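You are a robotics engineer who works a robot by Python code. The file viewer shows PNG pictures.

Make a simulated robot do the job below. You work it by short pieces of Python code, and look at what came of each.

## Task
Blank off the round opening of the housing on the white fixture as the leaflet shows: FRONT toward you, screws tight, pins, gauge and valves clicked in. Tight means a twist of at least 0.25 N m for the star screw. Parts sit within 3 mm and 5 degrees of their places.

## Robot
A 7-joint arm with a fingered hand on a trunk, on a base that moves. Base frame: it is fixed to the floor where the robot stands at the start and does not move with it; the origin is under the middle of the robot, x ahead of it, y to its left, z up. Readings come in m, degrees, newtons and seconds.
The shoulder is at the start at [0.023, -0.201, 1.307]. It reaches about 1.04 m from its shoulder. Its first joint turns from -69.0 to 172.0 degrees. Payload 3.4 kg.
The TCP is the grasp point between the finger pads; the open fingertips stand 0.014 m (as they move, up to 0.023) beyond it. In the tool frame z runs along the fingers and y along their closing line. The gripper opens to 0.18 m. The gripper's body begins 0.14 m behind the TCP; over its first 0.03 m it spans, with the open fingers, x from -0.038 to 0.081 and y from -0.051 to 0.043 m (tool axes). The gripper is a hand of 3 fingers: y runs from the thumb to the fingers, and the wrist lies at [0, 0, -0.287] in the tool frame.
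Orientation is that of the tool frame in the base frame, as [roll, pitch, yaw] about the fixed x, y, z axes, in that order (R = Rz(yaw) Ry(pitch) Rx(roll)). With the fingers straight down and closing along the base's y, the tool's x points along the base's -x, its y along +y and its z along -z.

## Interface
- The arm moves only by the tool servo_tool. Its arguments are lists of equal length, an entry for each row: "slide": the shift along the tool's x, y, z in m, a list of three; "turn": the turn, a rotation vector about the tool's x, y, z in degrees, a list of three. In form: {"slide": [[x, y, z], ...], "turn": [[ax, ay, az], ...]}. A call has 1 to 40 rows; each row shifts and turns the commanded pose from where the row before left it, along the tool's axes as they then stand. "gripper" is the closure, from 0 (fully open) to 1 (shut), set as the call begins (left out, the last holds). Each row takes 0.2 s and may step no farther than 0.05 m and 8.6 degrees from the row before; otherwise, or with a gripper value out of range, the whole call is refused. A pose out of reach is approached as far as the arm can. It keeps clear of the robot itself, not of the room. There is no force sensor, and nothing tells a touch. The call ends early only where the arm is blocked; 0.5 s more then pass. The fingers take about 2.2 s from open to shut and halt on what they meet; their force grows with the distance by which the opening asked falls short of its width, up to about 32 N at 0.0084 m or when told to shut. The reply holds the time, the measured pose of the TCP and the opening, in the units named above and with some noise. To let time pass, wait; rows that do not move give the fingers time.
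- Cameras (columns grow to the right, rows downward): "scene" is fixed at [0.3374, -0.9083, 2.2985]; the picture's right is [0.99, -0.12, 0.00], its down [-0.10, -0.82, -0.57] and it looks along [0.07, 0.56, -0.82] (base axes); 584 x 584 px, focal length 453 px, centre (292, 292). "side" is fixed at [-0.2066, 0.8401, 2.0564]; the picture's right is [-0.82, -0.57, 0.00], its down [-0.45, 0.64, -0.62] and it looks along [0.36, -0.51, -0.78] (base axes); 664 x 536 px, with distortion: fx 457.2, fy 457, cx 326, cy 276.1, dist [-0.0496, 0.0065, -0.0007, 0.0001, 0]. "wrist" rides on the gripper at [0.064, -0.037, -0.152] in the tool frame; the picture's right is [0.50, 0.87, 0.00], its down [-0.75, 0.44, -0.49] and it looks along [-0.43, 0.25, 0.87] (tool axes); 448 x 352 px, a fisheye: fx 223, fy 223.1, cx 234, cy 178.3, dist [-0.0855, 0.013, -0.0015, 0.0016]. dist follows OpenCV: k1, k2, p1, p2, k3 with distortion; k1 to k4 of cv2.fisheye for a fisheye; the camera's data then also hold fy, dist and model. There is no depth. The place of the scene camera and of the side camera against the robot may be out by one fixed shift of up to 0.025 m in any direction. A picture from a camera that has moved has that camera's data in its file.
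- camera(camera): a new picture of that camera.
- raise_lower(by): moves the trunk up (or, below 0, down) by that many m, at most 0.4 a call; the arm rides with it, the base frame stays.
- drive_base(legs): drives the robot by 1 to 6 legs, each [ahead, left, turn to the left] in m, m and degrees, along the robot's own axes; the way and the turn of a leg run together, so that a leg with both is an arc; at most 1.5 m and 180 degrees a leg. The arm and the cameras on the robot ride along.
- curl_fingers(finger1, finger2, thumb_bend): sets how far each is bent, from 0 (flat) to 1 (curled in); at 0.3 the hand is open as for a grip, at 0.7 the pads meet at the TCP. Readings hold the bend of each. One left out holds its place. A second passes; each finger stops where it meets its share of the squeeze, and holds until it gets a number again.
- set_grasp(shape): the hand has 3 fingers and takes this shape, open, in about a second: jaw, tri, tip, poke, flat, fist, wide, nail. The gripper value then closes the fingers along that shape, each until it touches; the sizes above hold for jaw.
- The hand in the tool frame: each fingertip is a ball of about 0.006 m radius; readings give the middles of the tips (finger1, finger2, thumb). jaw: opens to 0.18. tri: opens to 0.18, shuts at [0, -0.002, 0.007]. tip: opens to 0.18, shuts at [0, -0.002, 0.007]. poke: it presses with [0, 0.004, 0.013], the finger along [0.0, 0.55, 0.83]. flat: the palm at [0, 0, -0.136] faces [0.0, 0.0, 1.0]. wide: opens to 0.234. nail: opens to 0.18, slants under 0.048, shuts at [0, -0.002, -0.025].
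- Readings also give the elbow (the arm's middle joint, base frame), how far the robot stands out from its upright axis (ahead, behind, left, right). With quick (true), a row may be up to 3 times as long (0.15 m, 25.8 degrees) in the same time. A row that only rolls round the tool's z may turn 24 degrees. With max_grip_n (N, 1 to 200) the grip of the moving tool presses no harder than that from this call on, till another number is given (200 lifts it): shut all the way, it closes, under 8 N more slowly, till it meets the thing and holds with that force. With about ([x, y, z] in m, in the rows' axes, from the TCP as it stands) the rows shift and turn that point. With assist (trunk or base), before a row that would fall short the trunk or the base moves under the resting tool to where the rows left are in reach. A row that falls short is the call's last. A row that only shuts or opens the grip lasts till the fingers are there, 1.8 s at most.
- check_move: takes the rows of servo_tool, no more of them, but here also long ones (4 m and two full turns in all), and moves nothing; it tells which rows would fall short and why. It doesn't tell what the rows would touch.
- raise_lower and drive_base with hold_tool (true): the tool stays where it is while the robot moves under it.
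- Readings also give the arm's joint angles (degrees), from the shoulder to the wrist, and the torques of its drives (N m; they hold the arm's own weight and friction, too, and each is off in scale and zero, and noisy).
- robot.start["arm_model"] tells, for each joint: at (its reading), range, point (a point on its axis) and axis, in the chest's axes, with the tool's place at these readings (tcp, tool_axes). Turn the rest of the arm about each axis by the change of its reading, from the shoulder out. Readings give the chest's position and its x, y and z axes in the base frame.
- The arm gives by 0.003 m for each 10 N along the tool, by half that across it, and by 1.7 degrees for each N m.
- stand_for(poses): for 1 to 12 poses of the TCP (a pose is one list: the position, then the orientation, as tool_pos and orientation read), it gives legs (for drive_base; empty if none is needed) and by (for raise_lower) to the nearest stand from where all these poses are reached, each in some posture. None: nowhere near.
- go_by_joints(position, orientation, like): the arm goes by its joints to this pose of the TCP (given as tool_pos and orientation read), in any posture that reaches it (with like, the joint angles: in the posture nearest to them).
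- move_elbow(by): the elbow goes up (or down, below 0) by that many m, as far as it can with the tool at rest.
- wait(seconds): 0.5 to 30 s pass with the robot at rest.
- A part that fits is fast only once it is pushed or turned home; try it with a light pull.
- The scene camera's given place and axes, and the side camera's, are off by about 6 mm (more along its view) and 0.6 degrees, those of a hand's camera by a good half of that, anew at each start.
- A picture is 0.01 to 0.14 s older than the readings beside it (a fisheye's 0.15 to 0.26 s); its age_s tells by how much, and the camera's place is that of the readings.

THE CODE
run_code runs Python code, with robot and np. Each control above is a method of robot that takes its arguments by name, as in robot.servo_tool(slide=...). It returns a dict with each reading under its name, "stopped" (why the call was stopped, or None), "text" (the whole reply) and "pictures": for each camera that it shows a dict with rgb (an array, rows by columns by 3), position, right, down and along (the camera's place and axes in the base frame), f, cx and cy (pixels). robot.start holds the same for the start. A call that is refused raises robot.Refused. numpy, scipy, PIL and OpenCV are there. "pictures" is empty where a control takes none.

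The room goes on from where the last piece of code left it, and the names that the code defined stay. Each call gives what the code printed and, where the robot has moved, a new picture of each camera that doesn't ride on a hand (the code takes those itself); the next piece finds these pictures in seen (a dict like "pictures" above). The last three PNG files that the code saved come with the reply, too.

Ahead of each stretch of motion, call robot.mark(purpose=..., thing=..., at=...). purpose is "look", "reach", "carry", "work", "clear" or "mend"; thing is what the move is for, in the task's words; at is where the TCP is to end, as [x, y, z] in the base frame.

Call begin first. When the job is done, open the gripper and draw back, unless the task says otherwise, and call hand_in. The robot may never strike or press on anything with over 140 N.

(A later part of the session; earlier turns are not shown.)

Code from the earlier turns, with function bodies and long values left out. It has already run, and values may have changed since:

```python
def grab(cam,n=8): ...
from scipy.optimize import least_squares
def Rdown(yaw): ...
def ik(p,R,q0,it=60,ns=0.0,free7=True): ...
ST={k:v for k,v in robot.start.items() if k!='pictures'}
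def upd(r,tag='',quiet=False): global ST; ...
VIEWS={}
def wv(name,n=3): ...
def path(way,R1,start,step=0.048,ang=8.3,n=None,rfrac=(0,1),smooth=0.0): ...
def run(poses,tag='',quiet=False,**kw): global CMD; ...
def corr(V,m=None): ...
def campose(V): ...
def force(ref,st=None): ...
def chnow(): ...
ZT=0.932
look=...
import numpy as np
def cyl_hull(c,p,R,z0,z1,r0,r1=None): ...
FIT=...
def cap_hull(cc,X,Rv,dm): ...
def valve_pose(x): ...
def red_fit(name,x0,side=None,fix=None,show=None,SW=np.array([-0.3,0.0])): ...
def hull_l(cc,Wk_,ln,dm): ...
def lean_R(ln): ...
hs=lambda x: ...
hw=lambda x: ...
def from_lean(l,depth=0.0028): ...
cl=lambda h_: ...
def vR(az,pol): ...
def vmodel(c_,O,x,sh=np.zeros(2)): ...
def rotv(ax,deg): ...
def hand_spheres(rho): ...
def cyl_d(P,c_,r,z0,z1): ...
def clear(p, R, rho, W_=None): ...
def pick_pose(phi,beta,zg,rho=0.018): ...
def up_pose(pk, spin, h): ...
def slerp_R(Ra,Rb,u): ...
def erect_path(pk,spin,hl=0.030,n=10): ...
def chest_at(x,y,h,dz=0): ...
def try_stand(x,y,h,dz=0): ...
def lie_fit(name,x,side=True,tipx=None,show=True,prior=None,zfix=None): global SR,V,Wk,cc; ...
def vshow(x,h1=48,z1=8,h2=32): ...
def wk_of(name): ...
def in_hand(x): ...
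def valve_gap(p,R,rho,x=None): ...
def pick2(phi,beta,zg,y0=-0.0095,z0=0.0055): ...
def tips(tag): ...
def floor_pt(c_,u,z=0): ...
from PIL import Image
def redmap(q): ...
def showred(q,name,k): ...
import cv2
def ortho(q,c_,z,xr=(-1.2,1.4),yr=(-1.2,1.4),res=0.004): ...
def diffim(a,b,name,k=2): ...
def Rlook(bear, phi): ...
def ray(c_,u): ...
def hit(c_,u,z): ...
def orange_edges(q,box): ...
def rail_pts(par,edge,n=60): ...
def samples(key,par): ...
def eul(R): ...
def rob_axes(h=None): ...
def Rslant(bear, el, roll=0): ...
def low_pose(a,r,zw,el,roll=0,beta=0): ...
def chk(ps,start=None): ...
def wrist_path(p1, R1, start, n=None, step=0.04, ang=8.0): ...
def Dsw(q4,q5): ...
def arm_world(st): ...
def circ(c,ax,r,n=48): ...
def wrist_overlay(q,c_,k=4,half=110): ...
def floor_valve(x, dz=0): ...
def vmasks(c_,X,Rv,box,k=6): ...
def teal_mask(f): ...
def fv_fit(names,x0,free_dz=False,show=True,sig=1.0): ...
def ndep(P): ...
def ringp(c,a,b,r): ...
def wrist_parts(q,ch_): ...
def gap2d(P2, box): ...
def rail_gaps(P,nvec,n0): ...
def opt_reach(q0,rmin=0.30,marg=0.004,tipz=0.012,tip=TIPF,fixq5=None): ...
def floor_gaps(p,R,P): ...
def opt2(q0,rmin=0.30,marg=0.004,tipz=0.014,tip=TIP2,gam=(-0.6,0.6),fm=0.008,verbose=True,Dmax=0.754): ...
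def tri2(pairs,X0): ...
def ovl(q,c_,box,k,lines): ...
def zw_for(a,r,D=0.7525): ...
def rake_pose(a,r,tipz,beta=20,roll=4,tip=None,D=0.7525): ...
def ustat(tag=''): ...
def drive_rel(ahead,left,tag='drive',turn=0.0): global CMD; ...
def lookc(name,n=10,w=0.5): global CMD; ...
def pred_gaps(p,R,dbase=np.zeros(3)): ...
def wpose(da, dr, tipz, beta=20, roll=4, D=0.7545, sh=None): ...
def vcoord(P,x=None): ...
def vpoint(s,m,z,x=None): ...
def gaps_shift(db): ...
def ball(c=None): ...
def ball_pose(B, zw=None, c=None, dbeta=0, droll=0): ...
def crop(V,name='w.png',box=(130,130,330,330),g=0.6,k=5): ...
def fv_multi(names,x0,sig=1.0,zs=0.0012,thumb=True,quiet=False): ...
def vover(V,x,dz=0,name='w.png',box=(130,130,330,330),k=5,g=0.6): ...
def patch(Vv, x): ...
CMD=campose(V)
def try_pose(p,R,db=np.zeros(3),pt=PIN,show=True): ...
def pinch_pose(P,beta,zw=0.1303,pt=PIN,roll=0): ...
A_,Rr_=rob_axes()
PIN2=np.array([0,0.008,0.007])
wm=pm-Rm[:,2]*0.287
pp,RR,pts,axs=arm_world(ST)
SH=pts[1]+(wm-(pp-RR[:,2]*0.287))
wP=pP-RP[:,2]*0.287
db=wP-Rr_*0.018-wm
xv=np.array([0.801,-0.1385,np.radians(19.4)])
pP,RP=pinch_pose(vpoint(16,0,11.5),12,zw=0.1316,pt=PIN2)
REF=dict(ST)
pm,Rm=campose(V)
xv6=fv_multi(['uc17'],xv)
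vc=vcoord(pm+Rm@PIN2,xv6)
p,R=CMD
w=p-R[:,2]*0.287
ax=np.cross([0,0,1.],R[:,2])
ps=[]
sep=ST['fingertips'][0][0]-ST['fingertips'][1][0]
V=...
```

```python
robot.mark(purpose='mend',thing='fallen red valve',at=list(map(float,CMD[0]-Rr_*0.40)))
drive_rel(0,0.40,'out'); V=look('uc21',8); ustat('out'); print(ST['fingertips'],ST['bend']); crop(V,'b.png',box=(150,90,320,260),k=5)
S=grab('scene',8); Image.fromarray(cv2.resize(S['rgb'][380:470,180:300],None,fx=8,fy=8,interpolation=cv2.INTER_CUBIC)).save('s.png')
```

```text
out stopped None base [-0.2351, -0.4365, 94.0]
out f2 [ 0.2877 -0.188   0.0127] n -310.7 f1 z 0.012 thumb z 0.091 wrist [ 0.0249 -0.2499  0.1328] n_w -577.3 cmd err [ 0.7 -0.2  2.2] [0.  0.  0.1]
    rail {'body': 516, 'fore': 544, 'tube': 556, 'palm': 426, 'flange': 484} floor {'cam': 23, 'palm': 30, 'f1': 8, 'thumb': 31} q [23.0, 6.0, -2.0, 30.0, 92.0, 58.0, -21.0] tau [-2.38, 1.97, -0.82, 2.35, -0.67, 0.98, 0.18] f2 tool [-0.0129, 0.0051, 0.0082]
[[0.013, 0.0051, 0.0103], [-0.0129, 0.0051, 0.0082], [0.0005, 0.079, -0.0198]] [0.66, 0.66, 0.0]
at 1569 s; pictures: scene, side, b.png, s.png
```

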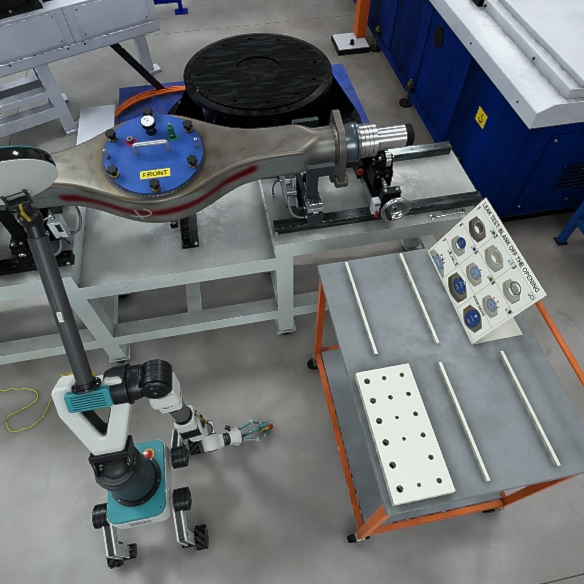

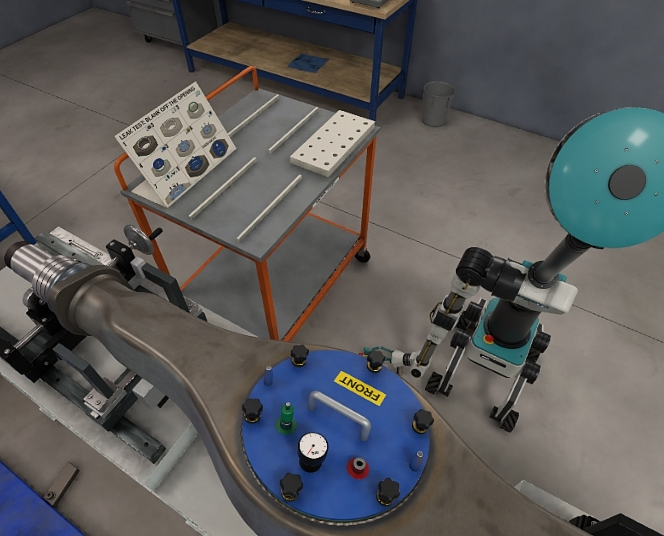

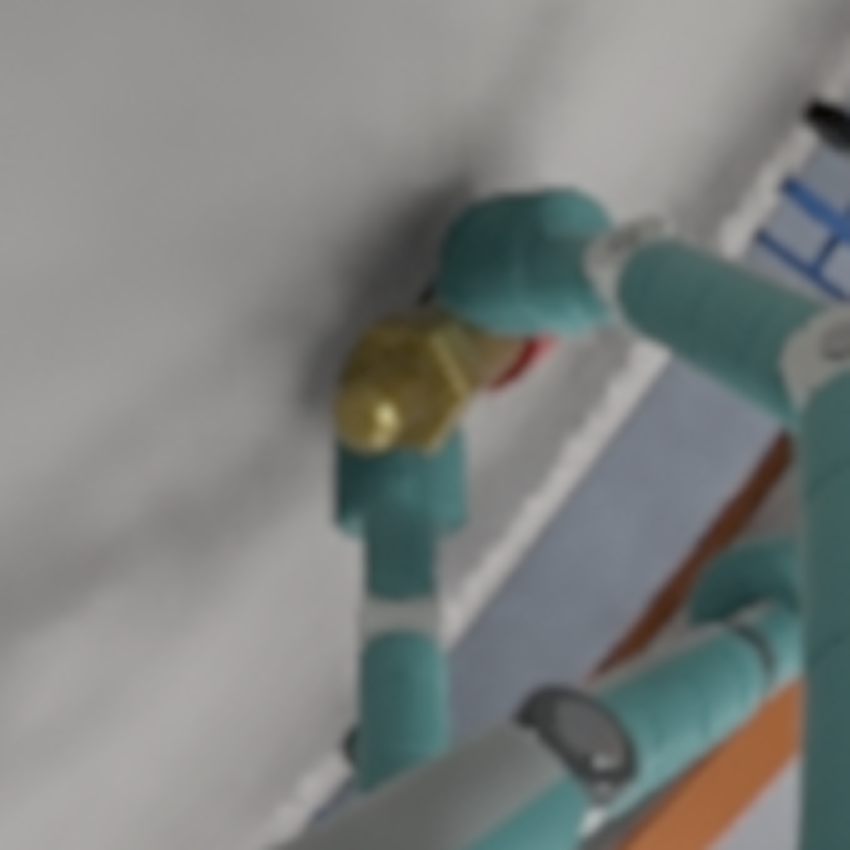

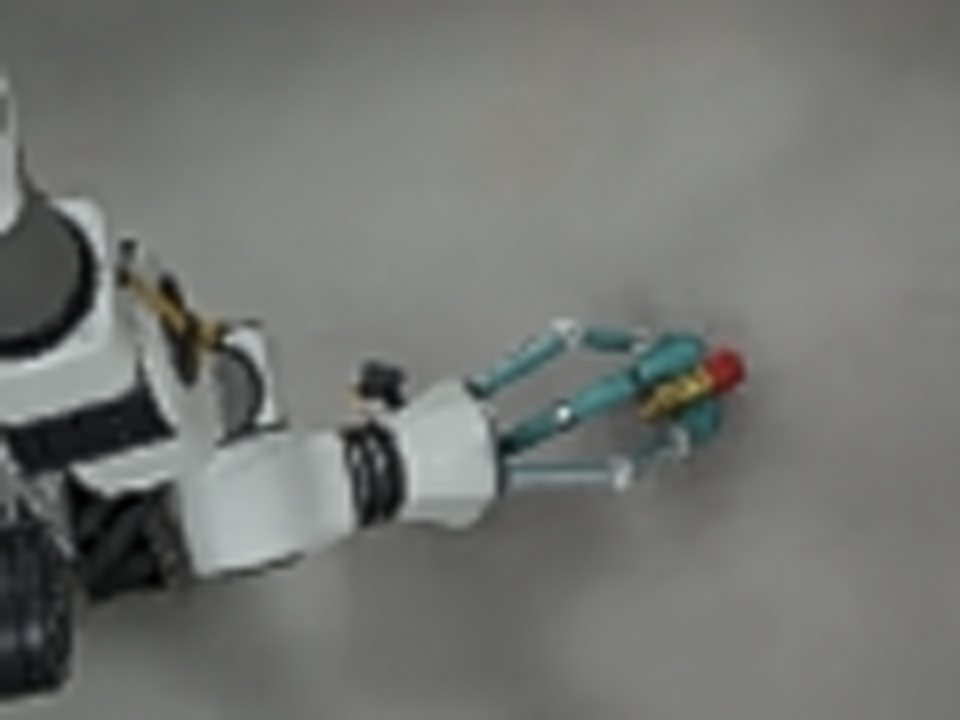

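```python
print(FIT,ZT)
cand=[(k,v) for k,v in VIEWS.items() if isinstance(v,dict) and 'position' in v and v.get('model')=='fisheye' and abs(v['position'][0]-0.7)<0.15 and -0.62<v['position'][1]<-0.25 and 1.05<v['position'][2]<1.35]
print([(k,v['position'].round(2).tolist()) for k,v in cand[-8:]])
T=[ortho(v,corr(v),0.932,(0.58,0.86),(-0.70,-0.26),0.0004) for k,v in cand[-2:]]
Image.fromarray(np.hstack(T)).save('w.png')
```

```text
{'G': {'T': array([ 0.7158, -0.5445,  0.964 ]), 'name': 'green valve', 'body': (0.941, 0.968, 0.011), 'feat': <function greenf2 at 0x7fd7b441cfe0>, 'lev': 0.075}, 'K': {'T': array([ 0.7242, -0.6764,  0.9685]), 'name': 'gauge', 'body': (0.951, 0.971, 0.0255)}, 'R': {'T': array([ 0.7109, -0.4787,  0.981 ]), 'name': 'red valve', 'body': (0.965, 0.9855, 0.011), 'feat': <function redf at 0x7fd7b4316700>, 'lev': 0.22}} 0.932
[('s3_b', [0.82, -0.6, 1.11]), ('s3_c', [0.82, -0.6, 1.11]), ('G_a', [0.65, -0.59, 1.16]), ('G_b', [0.65, -0.59, 1.12]), ('G_c', [0.66, -0.58, 1.12]), ('R_a', [0.72, -0.56, 1.18]), ('R_b', [0.72, -0.55, 1.13]), ('R_c', [0.71, -0.55, 1.13])]
at 1569 s; pictures: w.png
```

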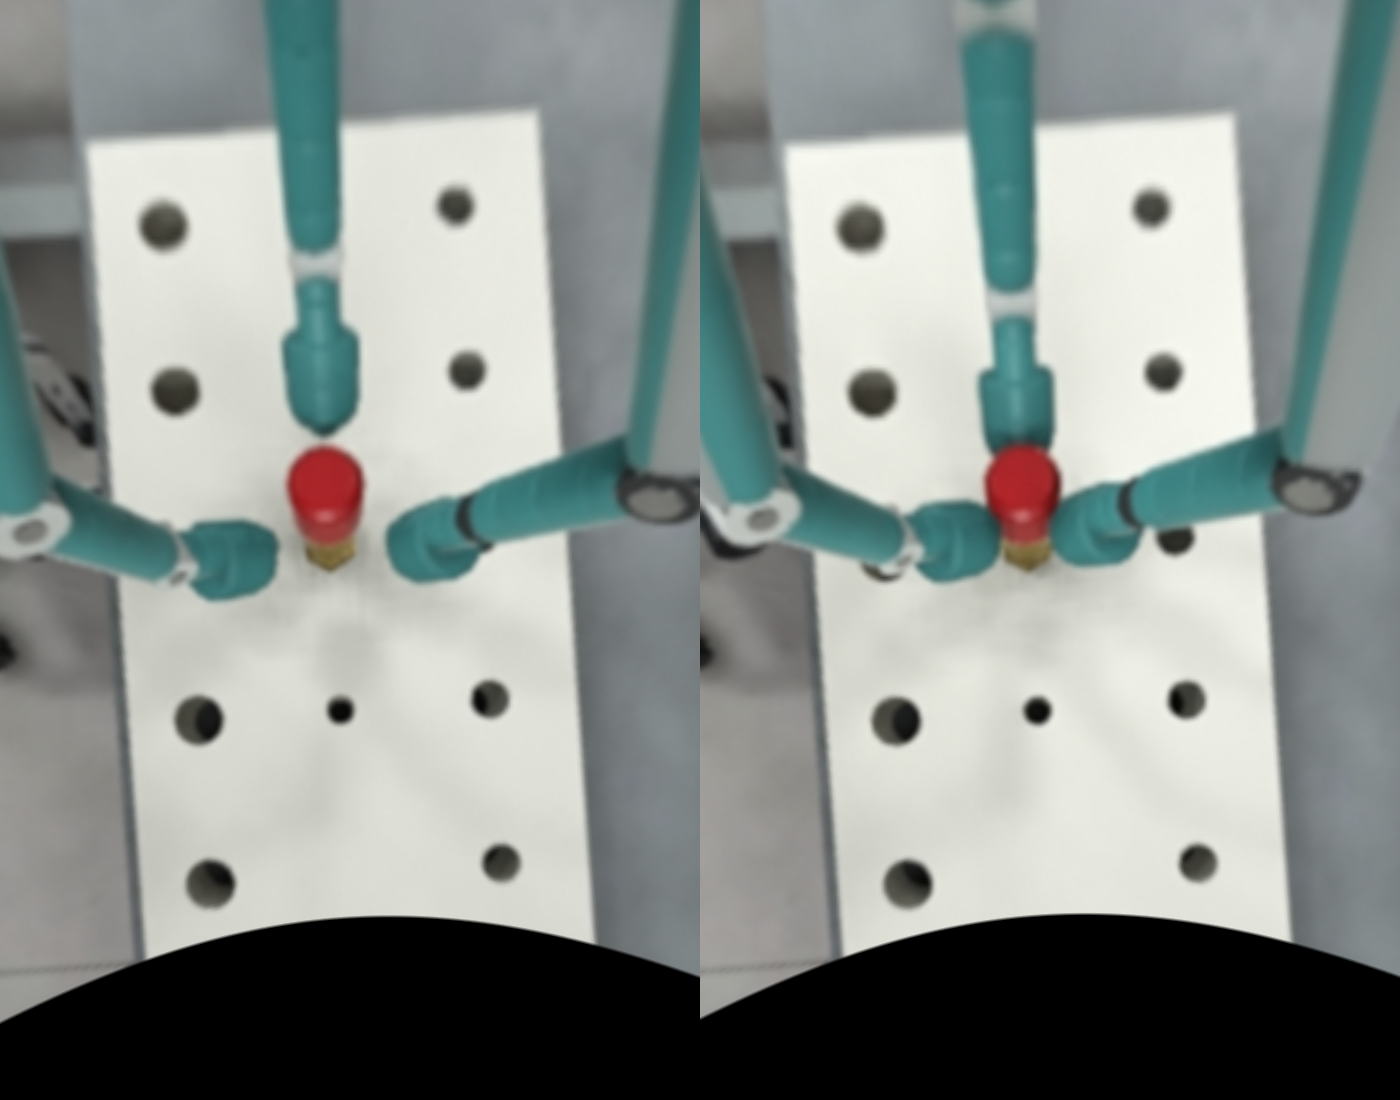

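```python
p,R=CMD; w=p-R[:,2]*0.287; ax=np.cross([0,0,1.],R[:,2]); R1=rotv(ax,0.5)@R
robot.mark(purpose='mend',thing='fallen red valve',at=list(map(float,p+[0,0,0.15])))
run([(w+R1[:,2]*0.287,R1)],'lay',quiet=True)
upd(robot.curl_fingers(finger1=0.56,finger2=0.56),'open',True); print(ST['fingertips'])
p,R=CMD; A_,Rr_=rob_axes()
R2=rotv(ax,14)@R; ps=[(p+[0,0,0.015],R),(p+[0,0,0.04],R)]; ps+=wrist_path(p+[0,0,0.16]+Rr_*0.02,R2,ps[-1],step=0.045)
print(len(ps),chk(ps)); run(ps,'up',quiet=True,max_grip_n=200)
upd(robot.set_grasp(shape='jaw'),'jaw'); V=look('fl1',8)
xv=fv_multi(['fl1'],np.array([0.268,-0.180,np.radians(17)]),thumb=False); vover(V,xv,xv[3],box=(0,0,448,352),k=3)
```

```text
[[0.032, 0.0177, 0.008], [-0.0323, 0.0187, 0.0072], [0.0005, 0.079, -0.0198]]
6 every row is in reach
[jaw] t=1573.7 stop=None pos=[0.2953, -0.1787, 0.1654] ori=[129.5, 0.2, 106.1] w=0.1801 base=[-0.2354, -0.4365, 94.0]
    q=[-15.1, 14.0, 13.4, 103.3, 140.5, 53.6, -75.5] tau=[-9.31, 3.03, 1.65, 6.73, -0.38, 0.24, 0.2] chestz=0.8919
    tips=[[0.0826, 0.0474, 0.0082], [-0.0825, 0.0483, 0.0083], [-0.0008, -0.0881, 0.0103]] bend=[0.3, 0.3, 0.28]
['fl1'] shoulder [ 0.2694 -0.184   0.0093] az 20.7 dz [-1.1] n: tip,hex,cap [-341.1, -324.9, -287.5] cost 1.26
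at 1574 s; pictures: scene, side, w.png
```

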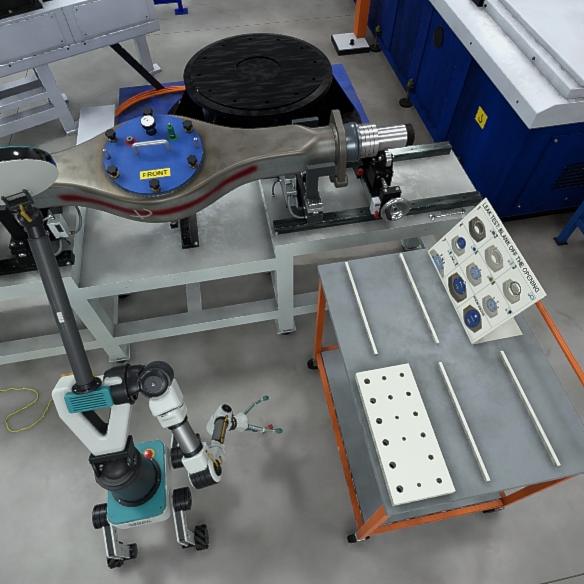

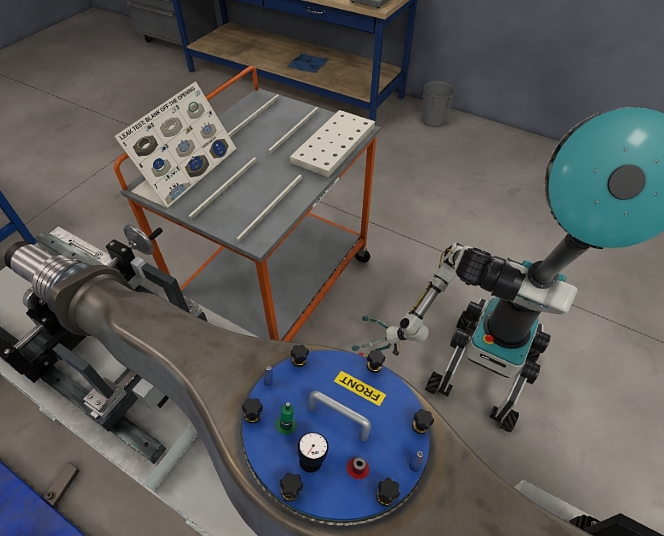

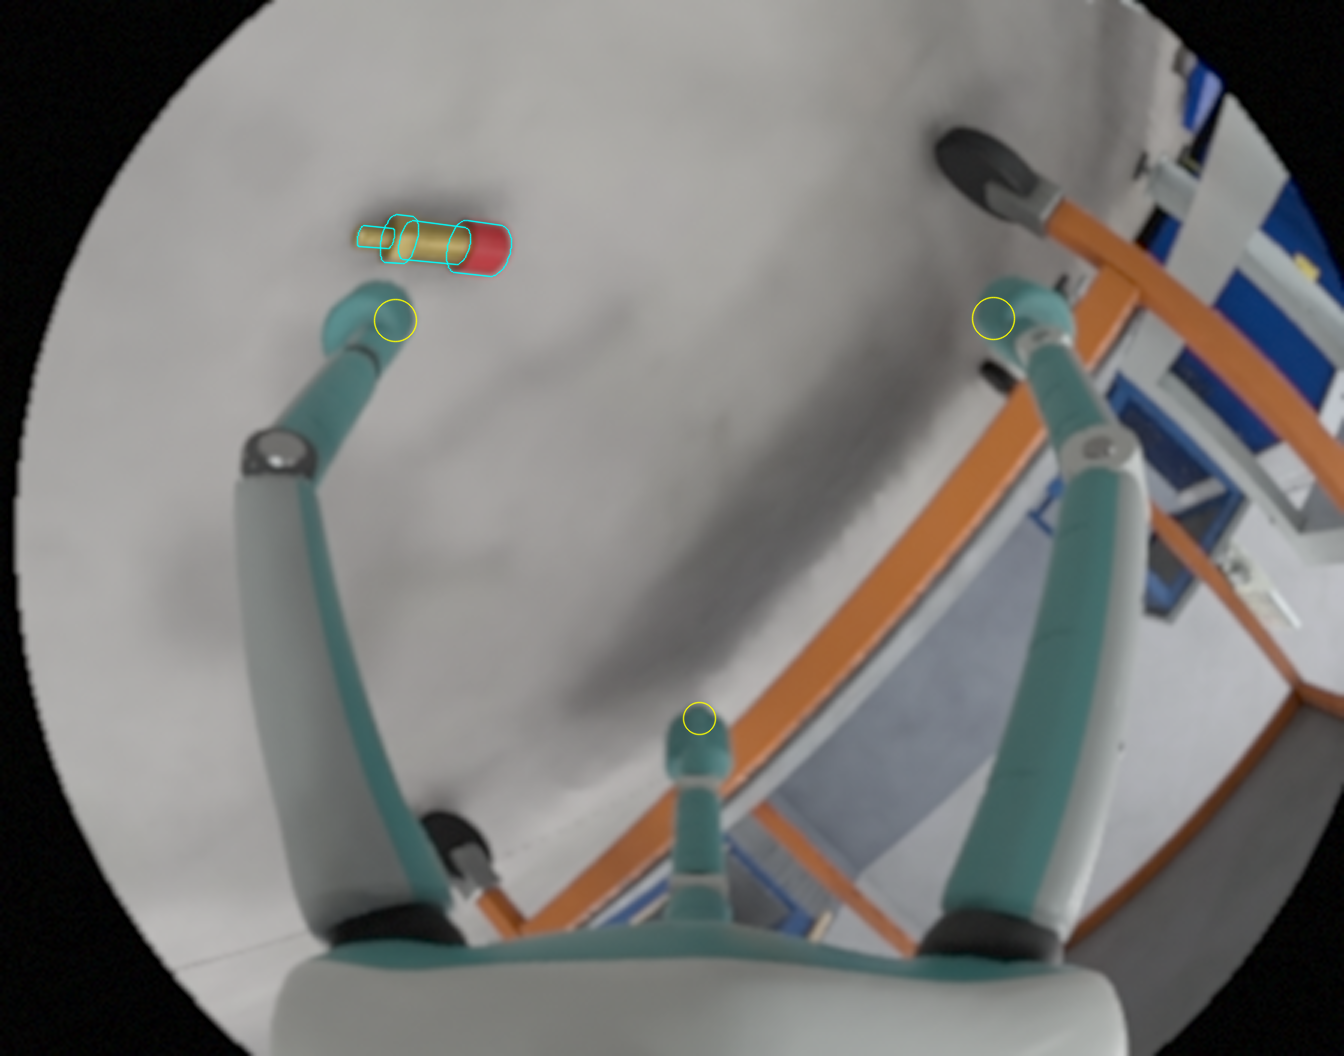

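```python
xv=xv[:3].copy(); GP=np.array([0,-0.0145,0.0062])
def floor_pick(x,tilt=8,dz=0):
    X,Rv=floor_valve(x); C=X+Rv[:,2]*0.0433; C[2]=0.0115+dz; az=np.degrees(x[2])
    R=rotv([-np.sin(x[2]),np.cos(x[2]),0],tilt)@Rdown(az); return C-R@GP,R
pF,RF=floor_pick(xv); print(pF.round(4),RF.round(2))
ch=chnow(); qF,e=ik(ch[1].T@(pF-ch[0]),ch[1].T@RF,np.array([-2,44,-21,52,-94,19,-50.]),it=200,ns=0.02); print(qF.round(),e)
pH=pF+[0,0,0.14]; qH,e=ik(ch[1].T@(pH-ch[0]),ch[1].T@RF,qF,it=200,ns=0.02); print(qH.round(),e)
hs=hand_spheres([0.007,0.007,0.05]); print('lowest',((pF+hs[:,:3]@RF.T)[:,2]-hs[:,3]).min().round(4))
```

```text
[ 0.3158 -0.1819  0.0176] [[ 0.93  0.35 -0.13]
 [ 0.35 -0.94 -0.05]
 [-0.14  0.   -0.99]]
[ 14.  44. -19.  32. -77.  38. -82.] 1.1302506673501286e-07
[-18.  67. -12.  71. -70.  30. -60.] 8.833377059759489e-08
lowest 0.0015
at 1574 s; pictures: none, as the robot has not moved
```

```python
pF,RF=floor_pick(xv,7,0.0008); pH=pF+[0,0,0.13]; qH,e=ik(ch[1].T@(pH-ch[0]),ch[1].T@RF,qH,it=200,ns=0.02)
robot.mark(purpose='mend',thing='fallen red valve',at=list(map(float,pF)))
p,R=CMD; ps=wrist_path(p+[0,0,0.05],rotv(np.cross([0,0,1.],R[:,2]),16)@R,CMD,n=4); print(chk(ps))
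run(ps,'rise',quiet=True,gripper=0.70)
upd(robot.go_by_joints(position=list(map(float,pH)),orientation=list(map(float,eul(RF))),like=list(map(float,qH))),'over valve')
V=look('fl2',8); xv2=fv_multi(['fl2'],xv,thumb=False); xv3=fv_multi(['fl1','fl2'],xv,thumb=False); vover(V,xv2,xv2[3],box=(130,30,330,230),k=5)
```

```text
would fall short: row 3, 4 (row 3: joint 5 at its end (1 is at the shoulder); short by 0.011 m and 3.0 degrees; another posture of the arm reaches the last pose; with assist the robot looks for a place from which the rows are in reach)
[over valve] t=1582.0 stop=None pos=[0.3161, -0.1837, 0.1463] ori=[-180.0, 7.2, 20.9] w=0.0537 base=[-0.2354, -0.4365, 94.0]
    q=[-16.9, 68.6, -16.6, 72.3, -69.8, 25.7, -58.6] tau=[-2.93, 10.85, 2.06, -0.18, 0.03, 0.09, 0.16] chestz=0.8908
    tips=[[0.0295, 0.0158, 0.0068], [-0.0297, 0.0162, 0.0069], [0.0008, -0.0328, 0.007]] bend=[0.58, 0.58, 0.58]
['fl2'] shoulder [ 0.2674 -0.1836  0.0093] az 21.3 dz [-0.7] n: tip,hex,cap [-343.0, -326.8, -289.6] cost 1.63
['fl1', 'fl2'] shoulder [ 0.2673 -0.1838  0.0093] az 21.1 dz [ 1.3 -1.2] n: tip,hex,cap [-343.1, -326.9, -289.6] cost 3.29
at 1583 s; pictures: scene, side, w.png
```

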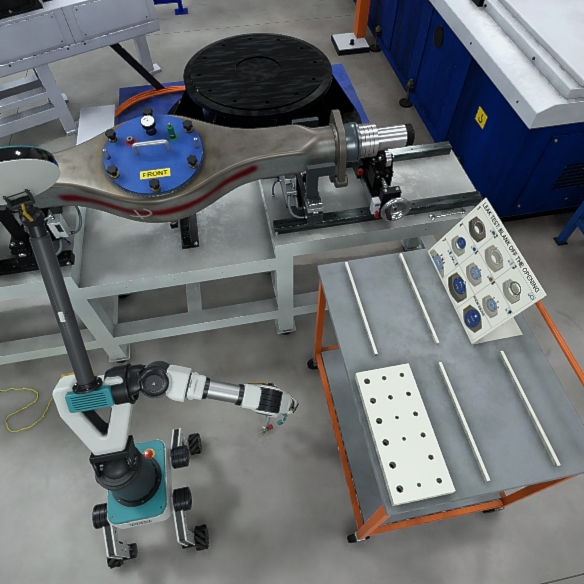

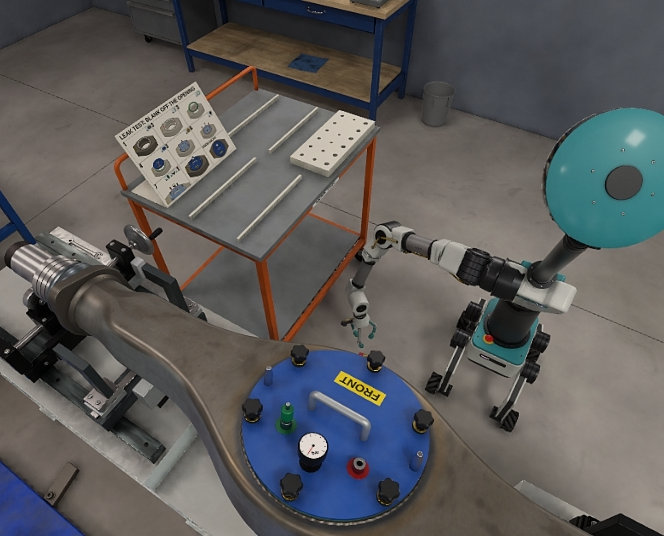

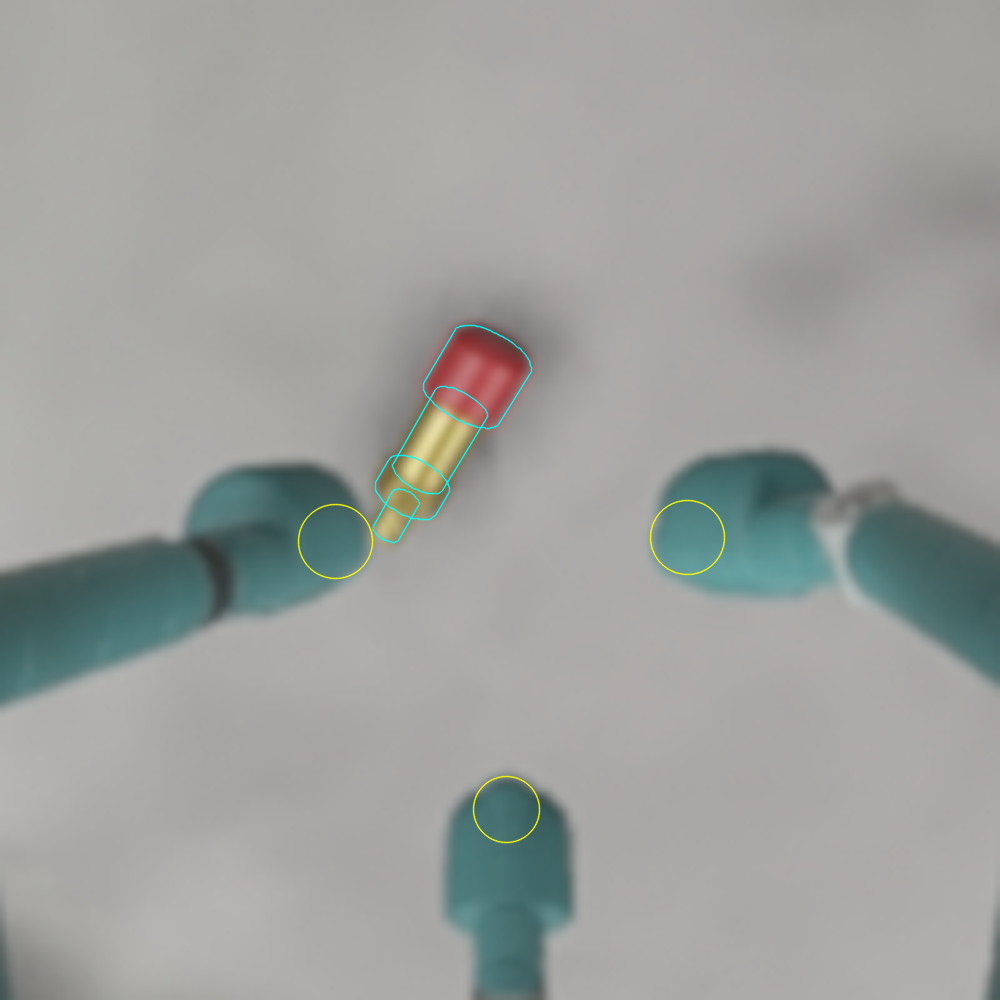

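```python
xv=xv2[:3].copy(); GP=np.array([0,-0.0158,0.0062])
pF,RF=floor_pick(xv,7,0.0008)
upd(robot.curl_fingers(finger1=0.70,finger2=0.70,thumb_bend=0.54),'jaw',True); print(ST['fingertips'],ST['bend'])
run(path([pF+[0,0,0.026]],RF,CMD,step=0.04),'down',quiet=True,max_grip_n=14)
V=look('fl3',12); print(ST['fingertips'],ST['bend'],ST['joint angles']); REF=dict(ST)
xv2=fv_multi(['fl3'],xv,thumb=False); xv3=fv_multi(['fl2','fl3'],xv,thumb=False); vover(V,xv2,xv2[3],box=(130,60,330,260),k=5)
print(((floor_pick(xv2[:3],7,0.0008)[0]-CMD[0])*1e3).round(1))
```

```text
[[0.0059, 0.0027, 0.007], [-0.0059, 0.0032, 0.009], [-0.0004, -0.0418, 0.0074]] [0.7, 0.7, 0.54]
[[0.0061, 0.0034, 0.0077], [-0.0059, 0.0032, 0.009], [-0.0004, -0.0418, 0.0074]] [0.7, 0.7, 0.54] [5.7, 52.1, -24.9, 48.2, -75.2, 32.4, -70.2]
['fl3'] shoulder [ 0.2662 -0.1848  0.0093] az 21.3 dz [-1.1] n: tip,hex,cap [-344.3, -328.1, -290.9] cost 1.92
['fl2', 'fl3'] shoulder [ 0.267  -0.1841  0.0093] az 21.3 dz [-2.   0.6] n: tip,hex,cap [-343.5, -327.3, -290.1] cost 3.88
[ -1.2   2.4 -26.6]
at 1586 s; pictures: scene, side, w.png
```

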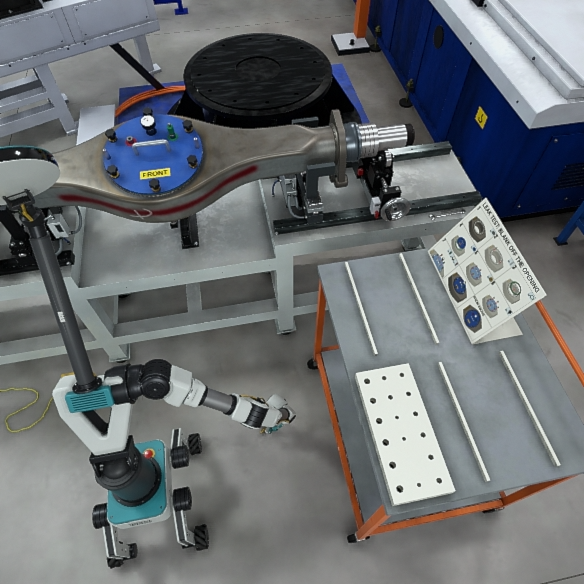

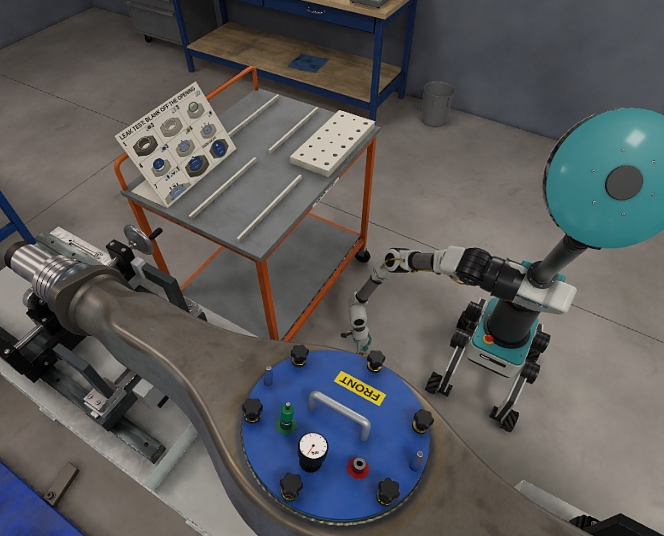

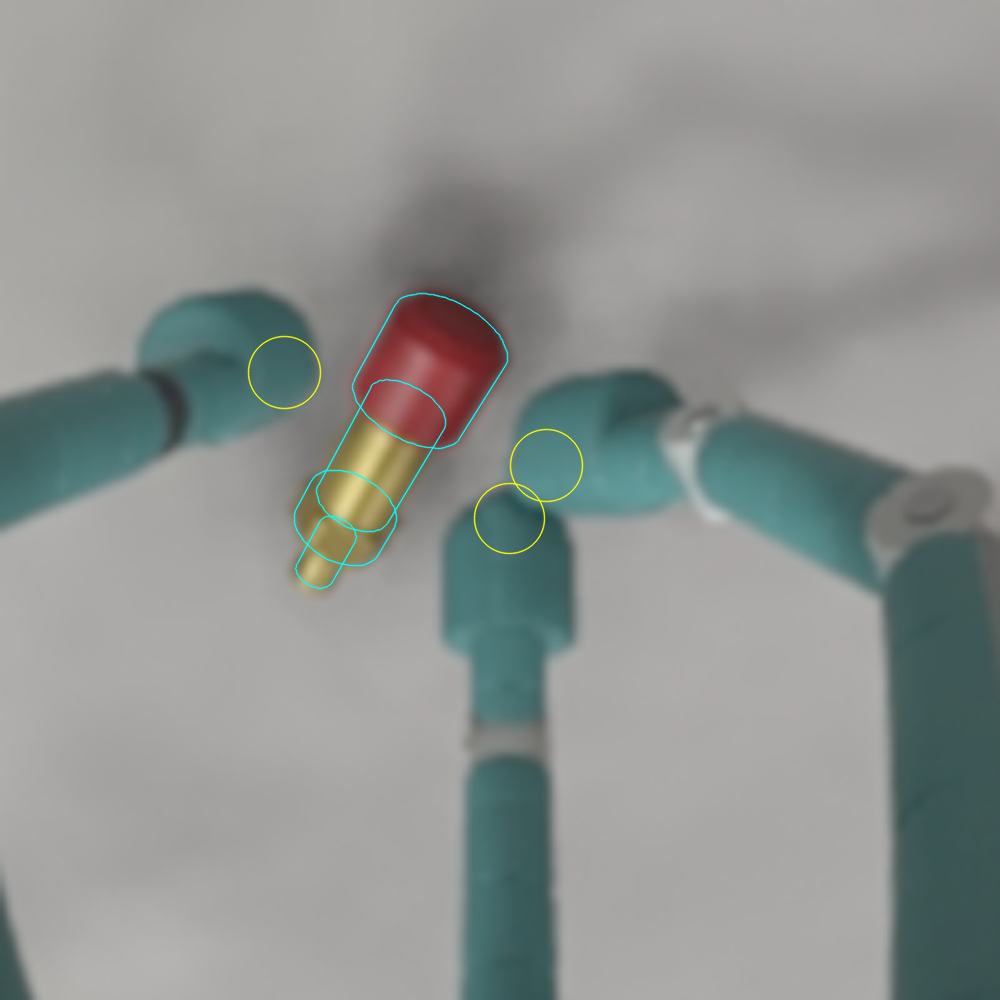

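```python
xv=xv2[:3].copy(); pF,RF=floor_pick(xv,7,0.0003); pF=pF-np.array([np.cos(xv[2]),np.sin(xv[2]),0])*0.0005
ps=[(pF+[0,0,0.018],RF),(pF+[0,0,0.009],RF),(pF+[0,0,0.003],RF),(pF,RF)]
run(ps,'round',quiet=True); V=lookc('fl4',12); print('F',force(REF)[:3],ST['fingertips'],ST['joint angles'],(campose(V)[0]-pF)*1e3)
xv2=fv_multi(['fl4'],xv,thumb=False); vover(V,xv2,xv2[3],box=(140,80,300,240),k=6)
pm,Rm=campose(V); X,Rv=floor_valve(xv2,xv2[3]); print('cap centre in tool',((X+Rv[:,2]*0.0433-pm)@Rm*1e3).round(1))
```

```text
F [-0.1   0.03 -0.94] [[0.0061, 0.0034, 0.0077], [-0.0059, 0.0032, 0.009], [-0.0004, -0.0418, 0.0074]] [10.5, 47.1, -24.7, 39.9, -74.3, 33.1, -77.6] [-0.0161 -0.1929  0.4603]
['fl4'] shoulder [ 0.2663 -0.1858  0.0093] az 20.9 dz [-0.2] n: tip,hex,cap [-344.3, -328.0, -290.8] cost 2.49
cap centre in tool [  0.5 -14.6   7.1]
at 1588 s; pictures: scene, side, w.png
```

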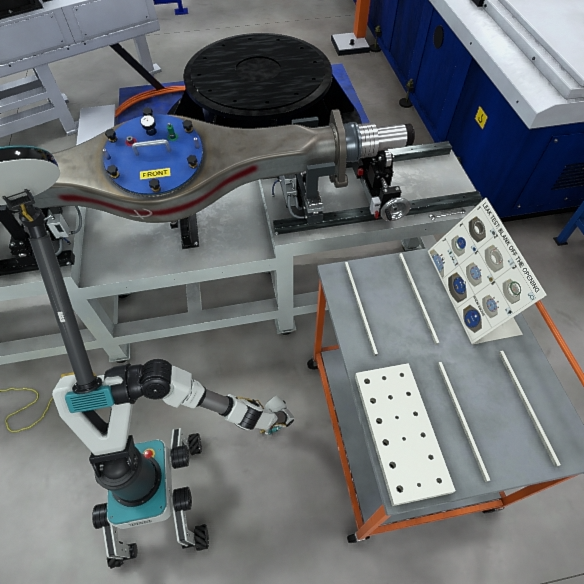

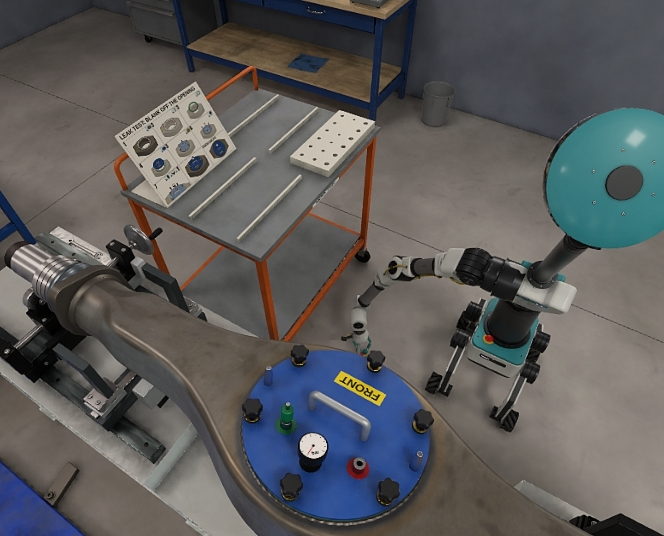

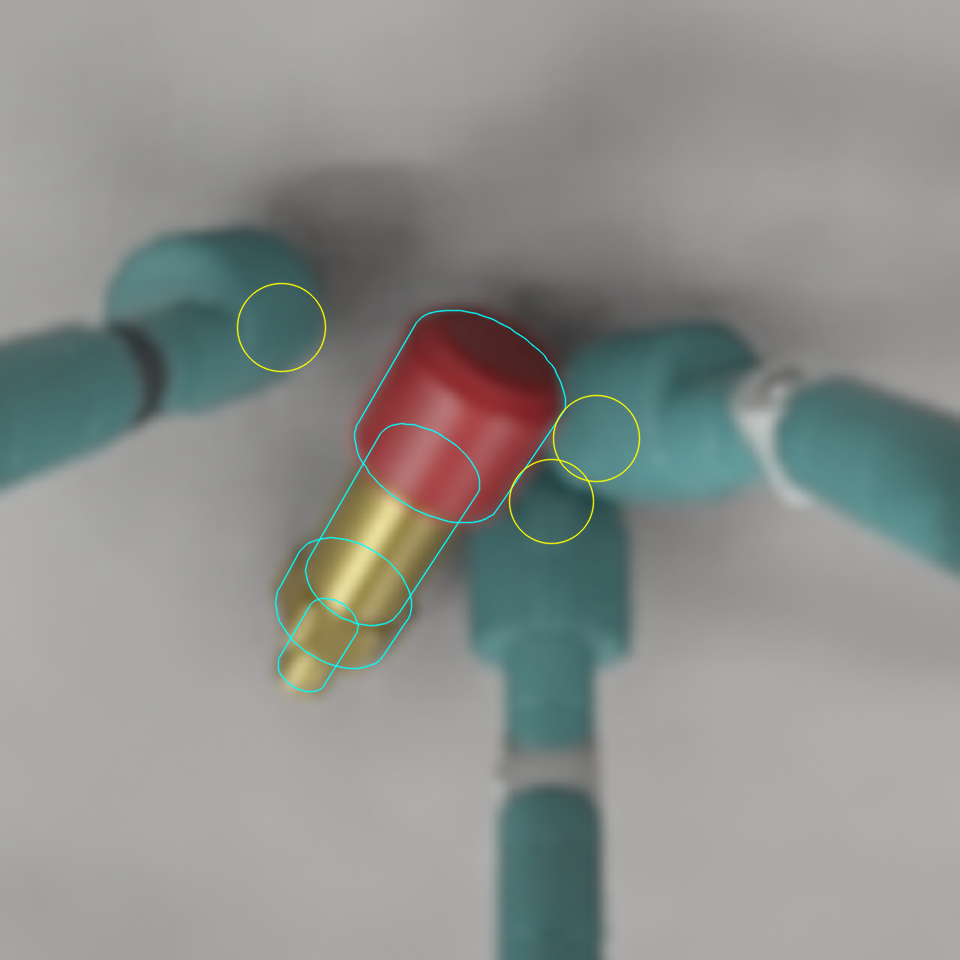

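```python
run([(pF-[0,0,0.0009],RF)],'lower',quiet=True)
upd(robot.curl_fingers(thumb_bend=0.68),'grip',True); print(ST['fingertips'],ST['bend'])
upd(robot.wait(seconds=0.6),'wait',True); print(ST['fingertips'],ST['bend'],'F',force(REF)[:3])
V=wv('fl5',8); crop(V,'a.png',box=(140,80,300,240),g=0.9,k=5)
p,R=CMD; run([(p+[0,0,d],R) for d in (0.002,0.006,0.012,0.02)],'lift',quiet=True)
V=lookc('fl6',8); print(ST['fingertips'],ST['bend']); crop(V,'b.png',box=(140,80,300,240),g=0.9,k=5)
```

```text
[[0.0055, 0.0025, 0.0072], [-0.0046, 0.0031, 0.0054], [-0.0007, -0.0283, 0.0101]] [0.7, 0.7, 0.62]
[[0.0055, 0.0025, 0.0072], [-0.0046, 0.0031, 0.0054], [-0.0007, -0.0283, 0.0101]] [0.7, 0.7, 0.62] F [ 0.09 -0.15 -0.5 ]
[[0.0055, 0.0025, 0.0072], [-0.0046, 0.0031, 0.0054], [-0.0007, -0.0283, 0.0101]] [0.7, 0.7, 0.62]
at 1593 s; pictures: scene, side, a.png, b.png
```

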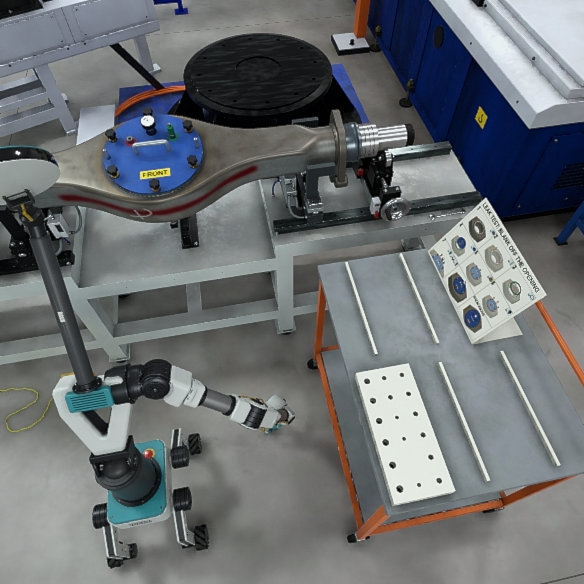

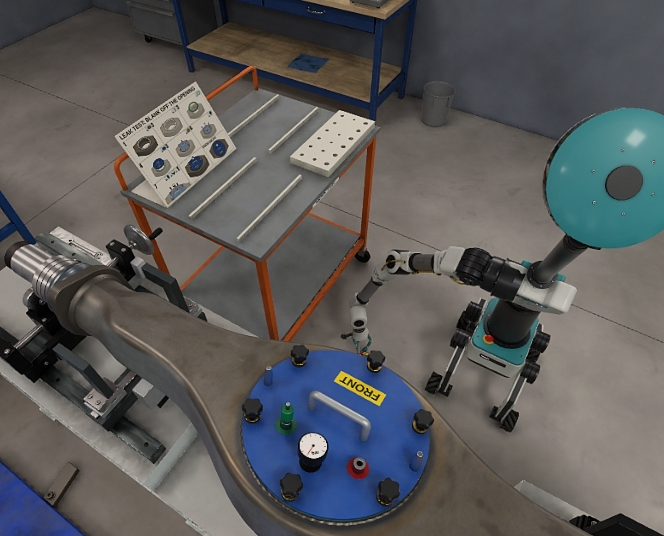

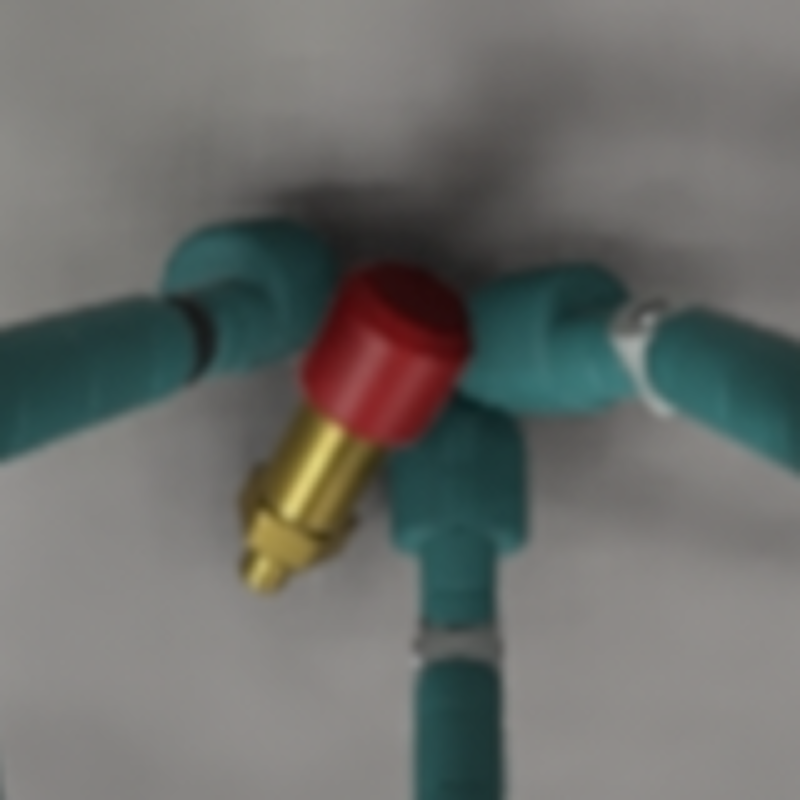

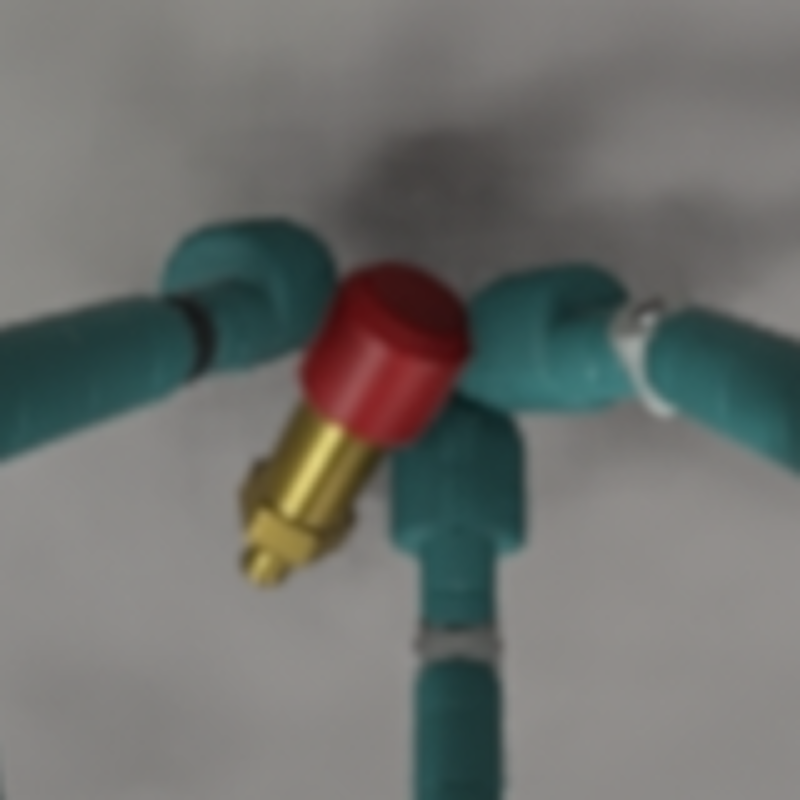

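```python
LS=0.015
def vparts(c_,X,Rv): return cap_hull(c_,X,Rv,[0.033,0.053,0.0113,0.0012]),[cyl_hull(c_,X,Rv,0.008,0.033,0.0082),cyl_hull(c_,X,Rv,0,0.008,0.0102),cyl_hull(c_,X,Rv,-LS,0,0.0043)]
def vmasks2(c_,X,Rv,box,k=6):
    x0,y0,x1,y1=box; cap=np.zeros(((y1-y0)*k,(x1-x0)*k),np.uint8); br=cap.copy()
    def fill(m,P): cv2.fillConvexPoly(m,np.round(((P-[x0,y0]+0.5)*k-0.5)*16).astype(np.int32),255,cv2.LINE_AA,4)
    cp,parts=vparts(c_,X,Rv); fill(cap,cp)
    for P in parts: fill(br,P)
    cap=cap.astype(np.float32)/255; br=br.astype(np.float32)/255
    if (c_['position']-(X+Rv[:,2]*0.033))@Rv[:,2]<0: cap=cap*(1-br)
    else: br=br*(1-cap)
    return [cv2.resize(m,(x1-x0,y1-y0),interpolation=cv2.INTER_AREA) for m in (cap,br)]
def hand_valve(x):
    # x: cap centre in the tool frame, lean of the axis (toward the cap) about tool y and z
    v=np.array([np.cos(x[3])*np.cos(x[4]),np.sin(x[4]),-np.sin(x[3])*np.cos(x[4])]); a=np.cross([0,1.,0],v); a/=np.linalg.norm(a)
    return x[:3]-v*0.043,np.c_[a,np.cross(v,a),v]
def hv_fit(name,x0,pri=(0.003,0.002,0.002,0.3,0.2),show=True,sig=0.9):
    Vv=VIEWS[name]; c_=corr(Vv); pm,Rm=campose(Vv); box=(165,115,255,215); f=Vv['f32'][box[1]:box[3],box[0]:box[2]]; sm=f.sum(2)+40
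    Y=np.stack([(f[...,0]-f[...,1])/sm,(f[...,1]-f[...,2])/sm],-1); T=cv2.GaussianBlur(np.clip((f[...,1]+f[...,2]-2*f[...,0])/sm,0,1),(0,0),0.5)
    ok=cv2.dilate((T>0.06).astype(np.uint8),np.ones((3,3),np.uint8))==0
    def res(x):
        X,Rv=hand_valve(x); M=[cv2.GaussianBlur(m,(0,0),sig) for m in vmasks2(c_,pm+Rm@X,Rm@Rv,box)]; B=np.c_[M[0][ok],M[1][ok],np.ones(ok.sum())]
        return np.r_[(B@np.linalg.lstsq(B,Y[ok],rcond=None)[0]-Y[ok]).ravel(),(x-x0)/np.array(pri)*0.25]
    sc=np.array([0.001]*3+[0.03,0.02]); jc=lambda y:np.array([(res((y+e*0.4)*sc)-res((y-e*0.4)*sc))/0.8 for e in np.eye(5)]).T
    s=least_squares(lambda y:res(y*sc),x0/sc,jac=jc,max_nfev=40); x=s.x*sc; X,Rv=hand_valve(x)
    print(name,'cap',(x[:3]*1e3).round(1),'lean',np.degrees(x[3:]).round(1),'spigot tip',((X-Rv[:,2]*LS)*1e3).round(1),'cost',round(s.cost,2))
    if show:
        k=9; im=cv2.resize(Vv['rgb'][box[1]:box[3],box[0]:box[2]],None,fx=k,fy=k,interpolation=cv2.INTER_CUBIC); cp,parts=vparts(c_,pm+Rm@X,Rm@Rv)
        for P in [cp]+parts: cv2.polylines(im,[((P-box[:2]+0.5)*k).round().astype(np.int32)],True,(0,255,255),1,cv2.LINE_AA)
        Image.fromarray(im).save('v.png')
    return x
xh0=np.array([0.0005,-0.0127,0.006,np.radians(10),0])
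hv_fit('fl4',xh0,show=False); hv_fit('fl5',xh0,show=False); xh=hv_fit('fl6',xh0)
```

```text
fl4 cap [  0.2 -14.6   7.7] lean [10.2  0.2] spigot tip [-56.8 -14.8  18. ] cost 2.68
fl5 cap [ -0.  -13.4   6.5] lean [10.1 -1.5] spigot tip [-57.1 -11.9  16.6] cost 2.36
fl6 cap [ -0.7 -13.3   7.5] lean [11.8 -1.3] spigot tip [-57.4 -11.9  19.4] cost 2.05
at 1593 s; pictures: v.png
```

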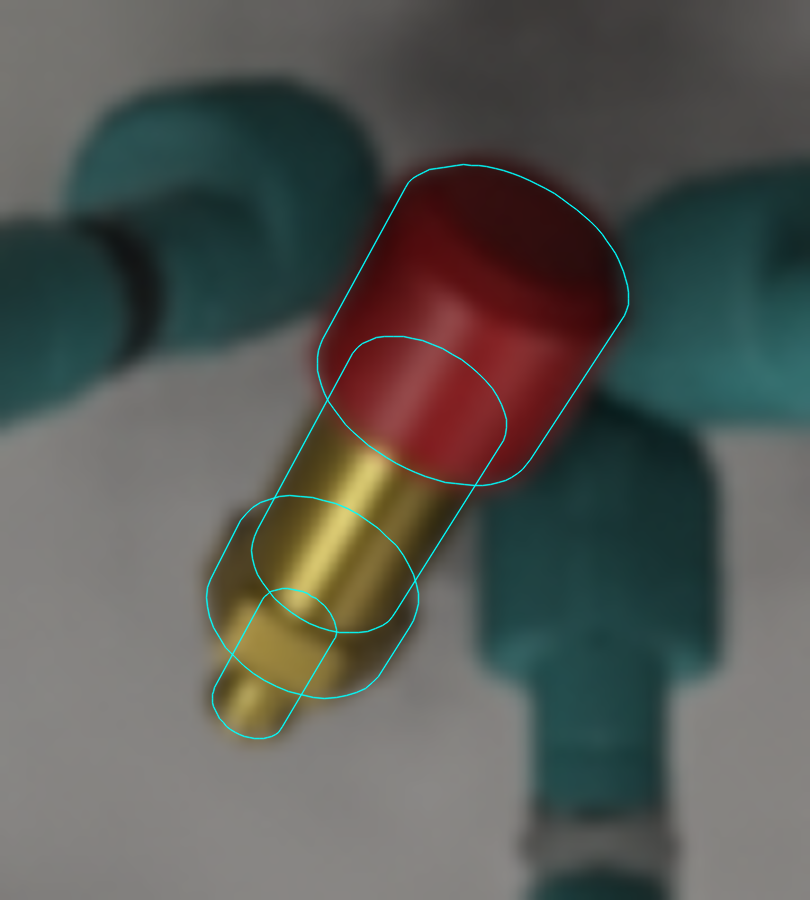

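```python
p,R=CMD
robot.mark(purpose='carry',thing='red valve',at=[0.69,-0.345,0.975])
run(path([p+[0,0,0.10]],R,CMD,step=0.03),'lift',quiet=True)
upd(robot.raise_lower(by=0.4),'raise',True); print(ST['stopped'],ST['tool_pos'],ST['fingertips'])
upd(robot.raise_lower(by=0.093),'raise'); 
V=look('ca1',8); print(ST['trunk travel left (down, up)'],ST['fingertips']); xh1=hv_fit('ca1',xh)
```

```text
None [0.3111, -0.1806, 0.5391] [[0.0055, 0.0025, 0.0072], [-0.0046, 0.0031, 0.0054], [-0.0007, -0.0283, 0.0101]]
[raise] t=1602.9 stop=None pos=[0.3131, -0.181, 0.6311] ori=[-179.9, 6.6, 21.3] w=0.0171 base=[-0.2354, -0.4365, 94.0]
    q=[-4.6, 67.2, -49.1, 59.9, -77.5, 37.0, -46.7] tau=[3.4, 18.77, 3.07, 0.59, 0.22, 0.04, 0.24] chestz=1.385
    tips=[[0.0055, 0.0025, 0.0072], [-0.0046, 0.0031, 0.0054], [-0.0007, -0.0283, 0.0101]] bend=[0.7, 0.7, 0.62]
[-0.492, 0.051] [[0.0055, 0.0025, 0.0072], [-0.0046, 0.0031, 0.0054], [-0.0007, -0.0283, 0.0101]]
ca1 cap [ -1.1 -13.2   8.2] lean [12.6 -1.6] spigot tip [-57.6 -11.6  20.9] cost 1.88
at 1603 s; pictures: scene, side, v.png
```

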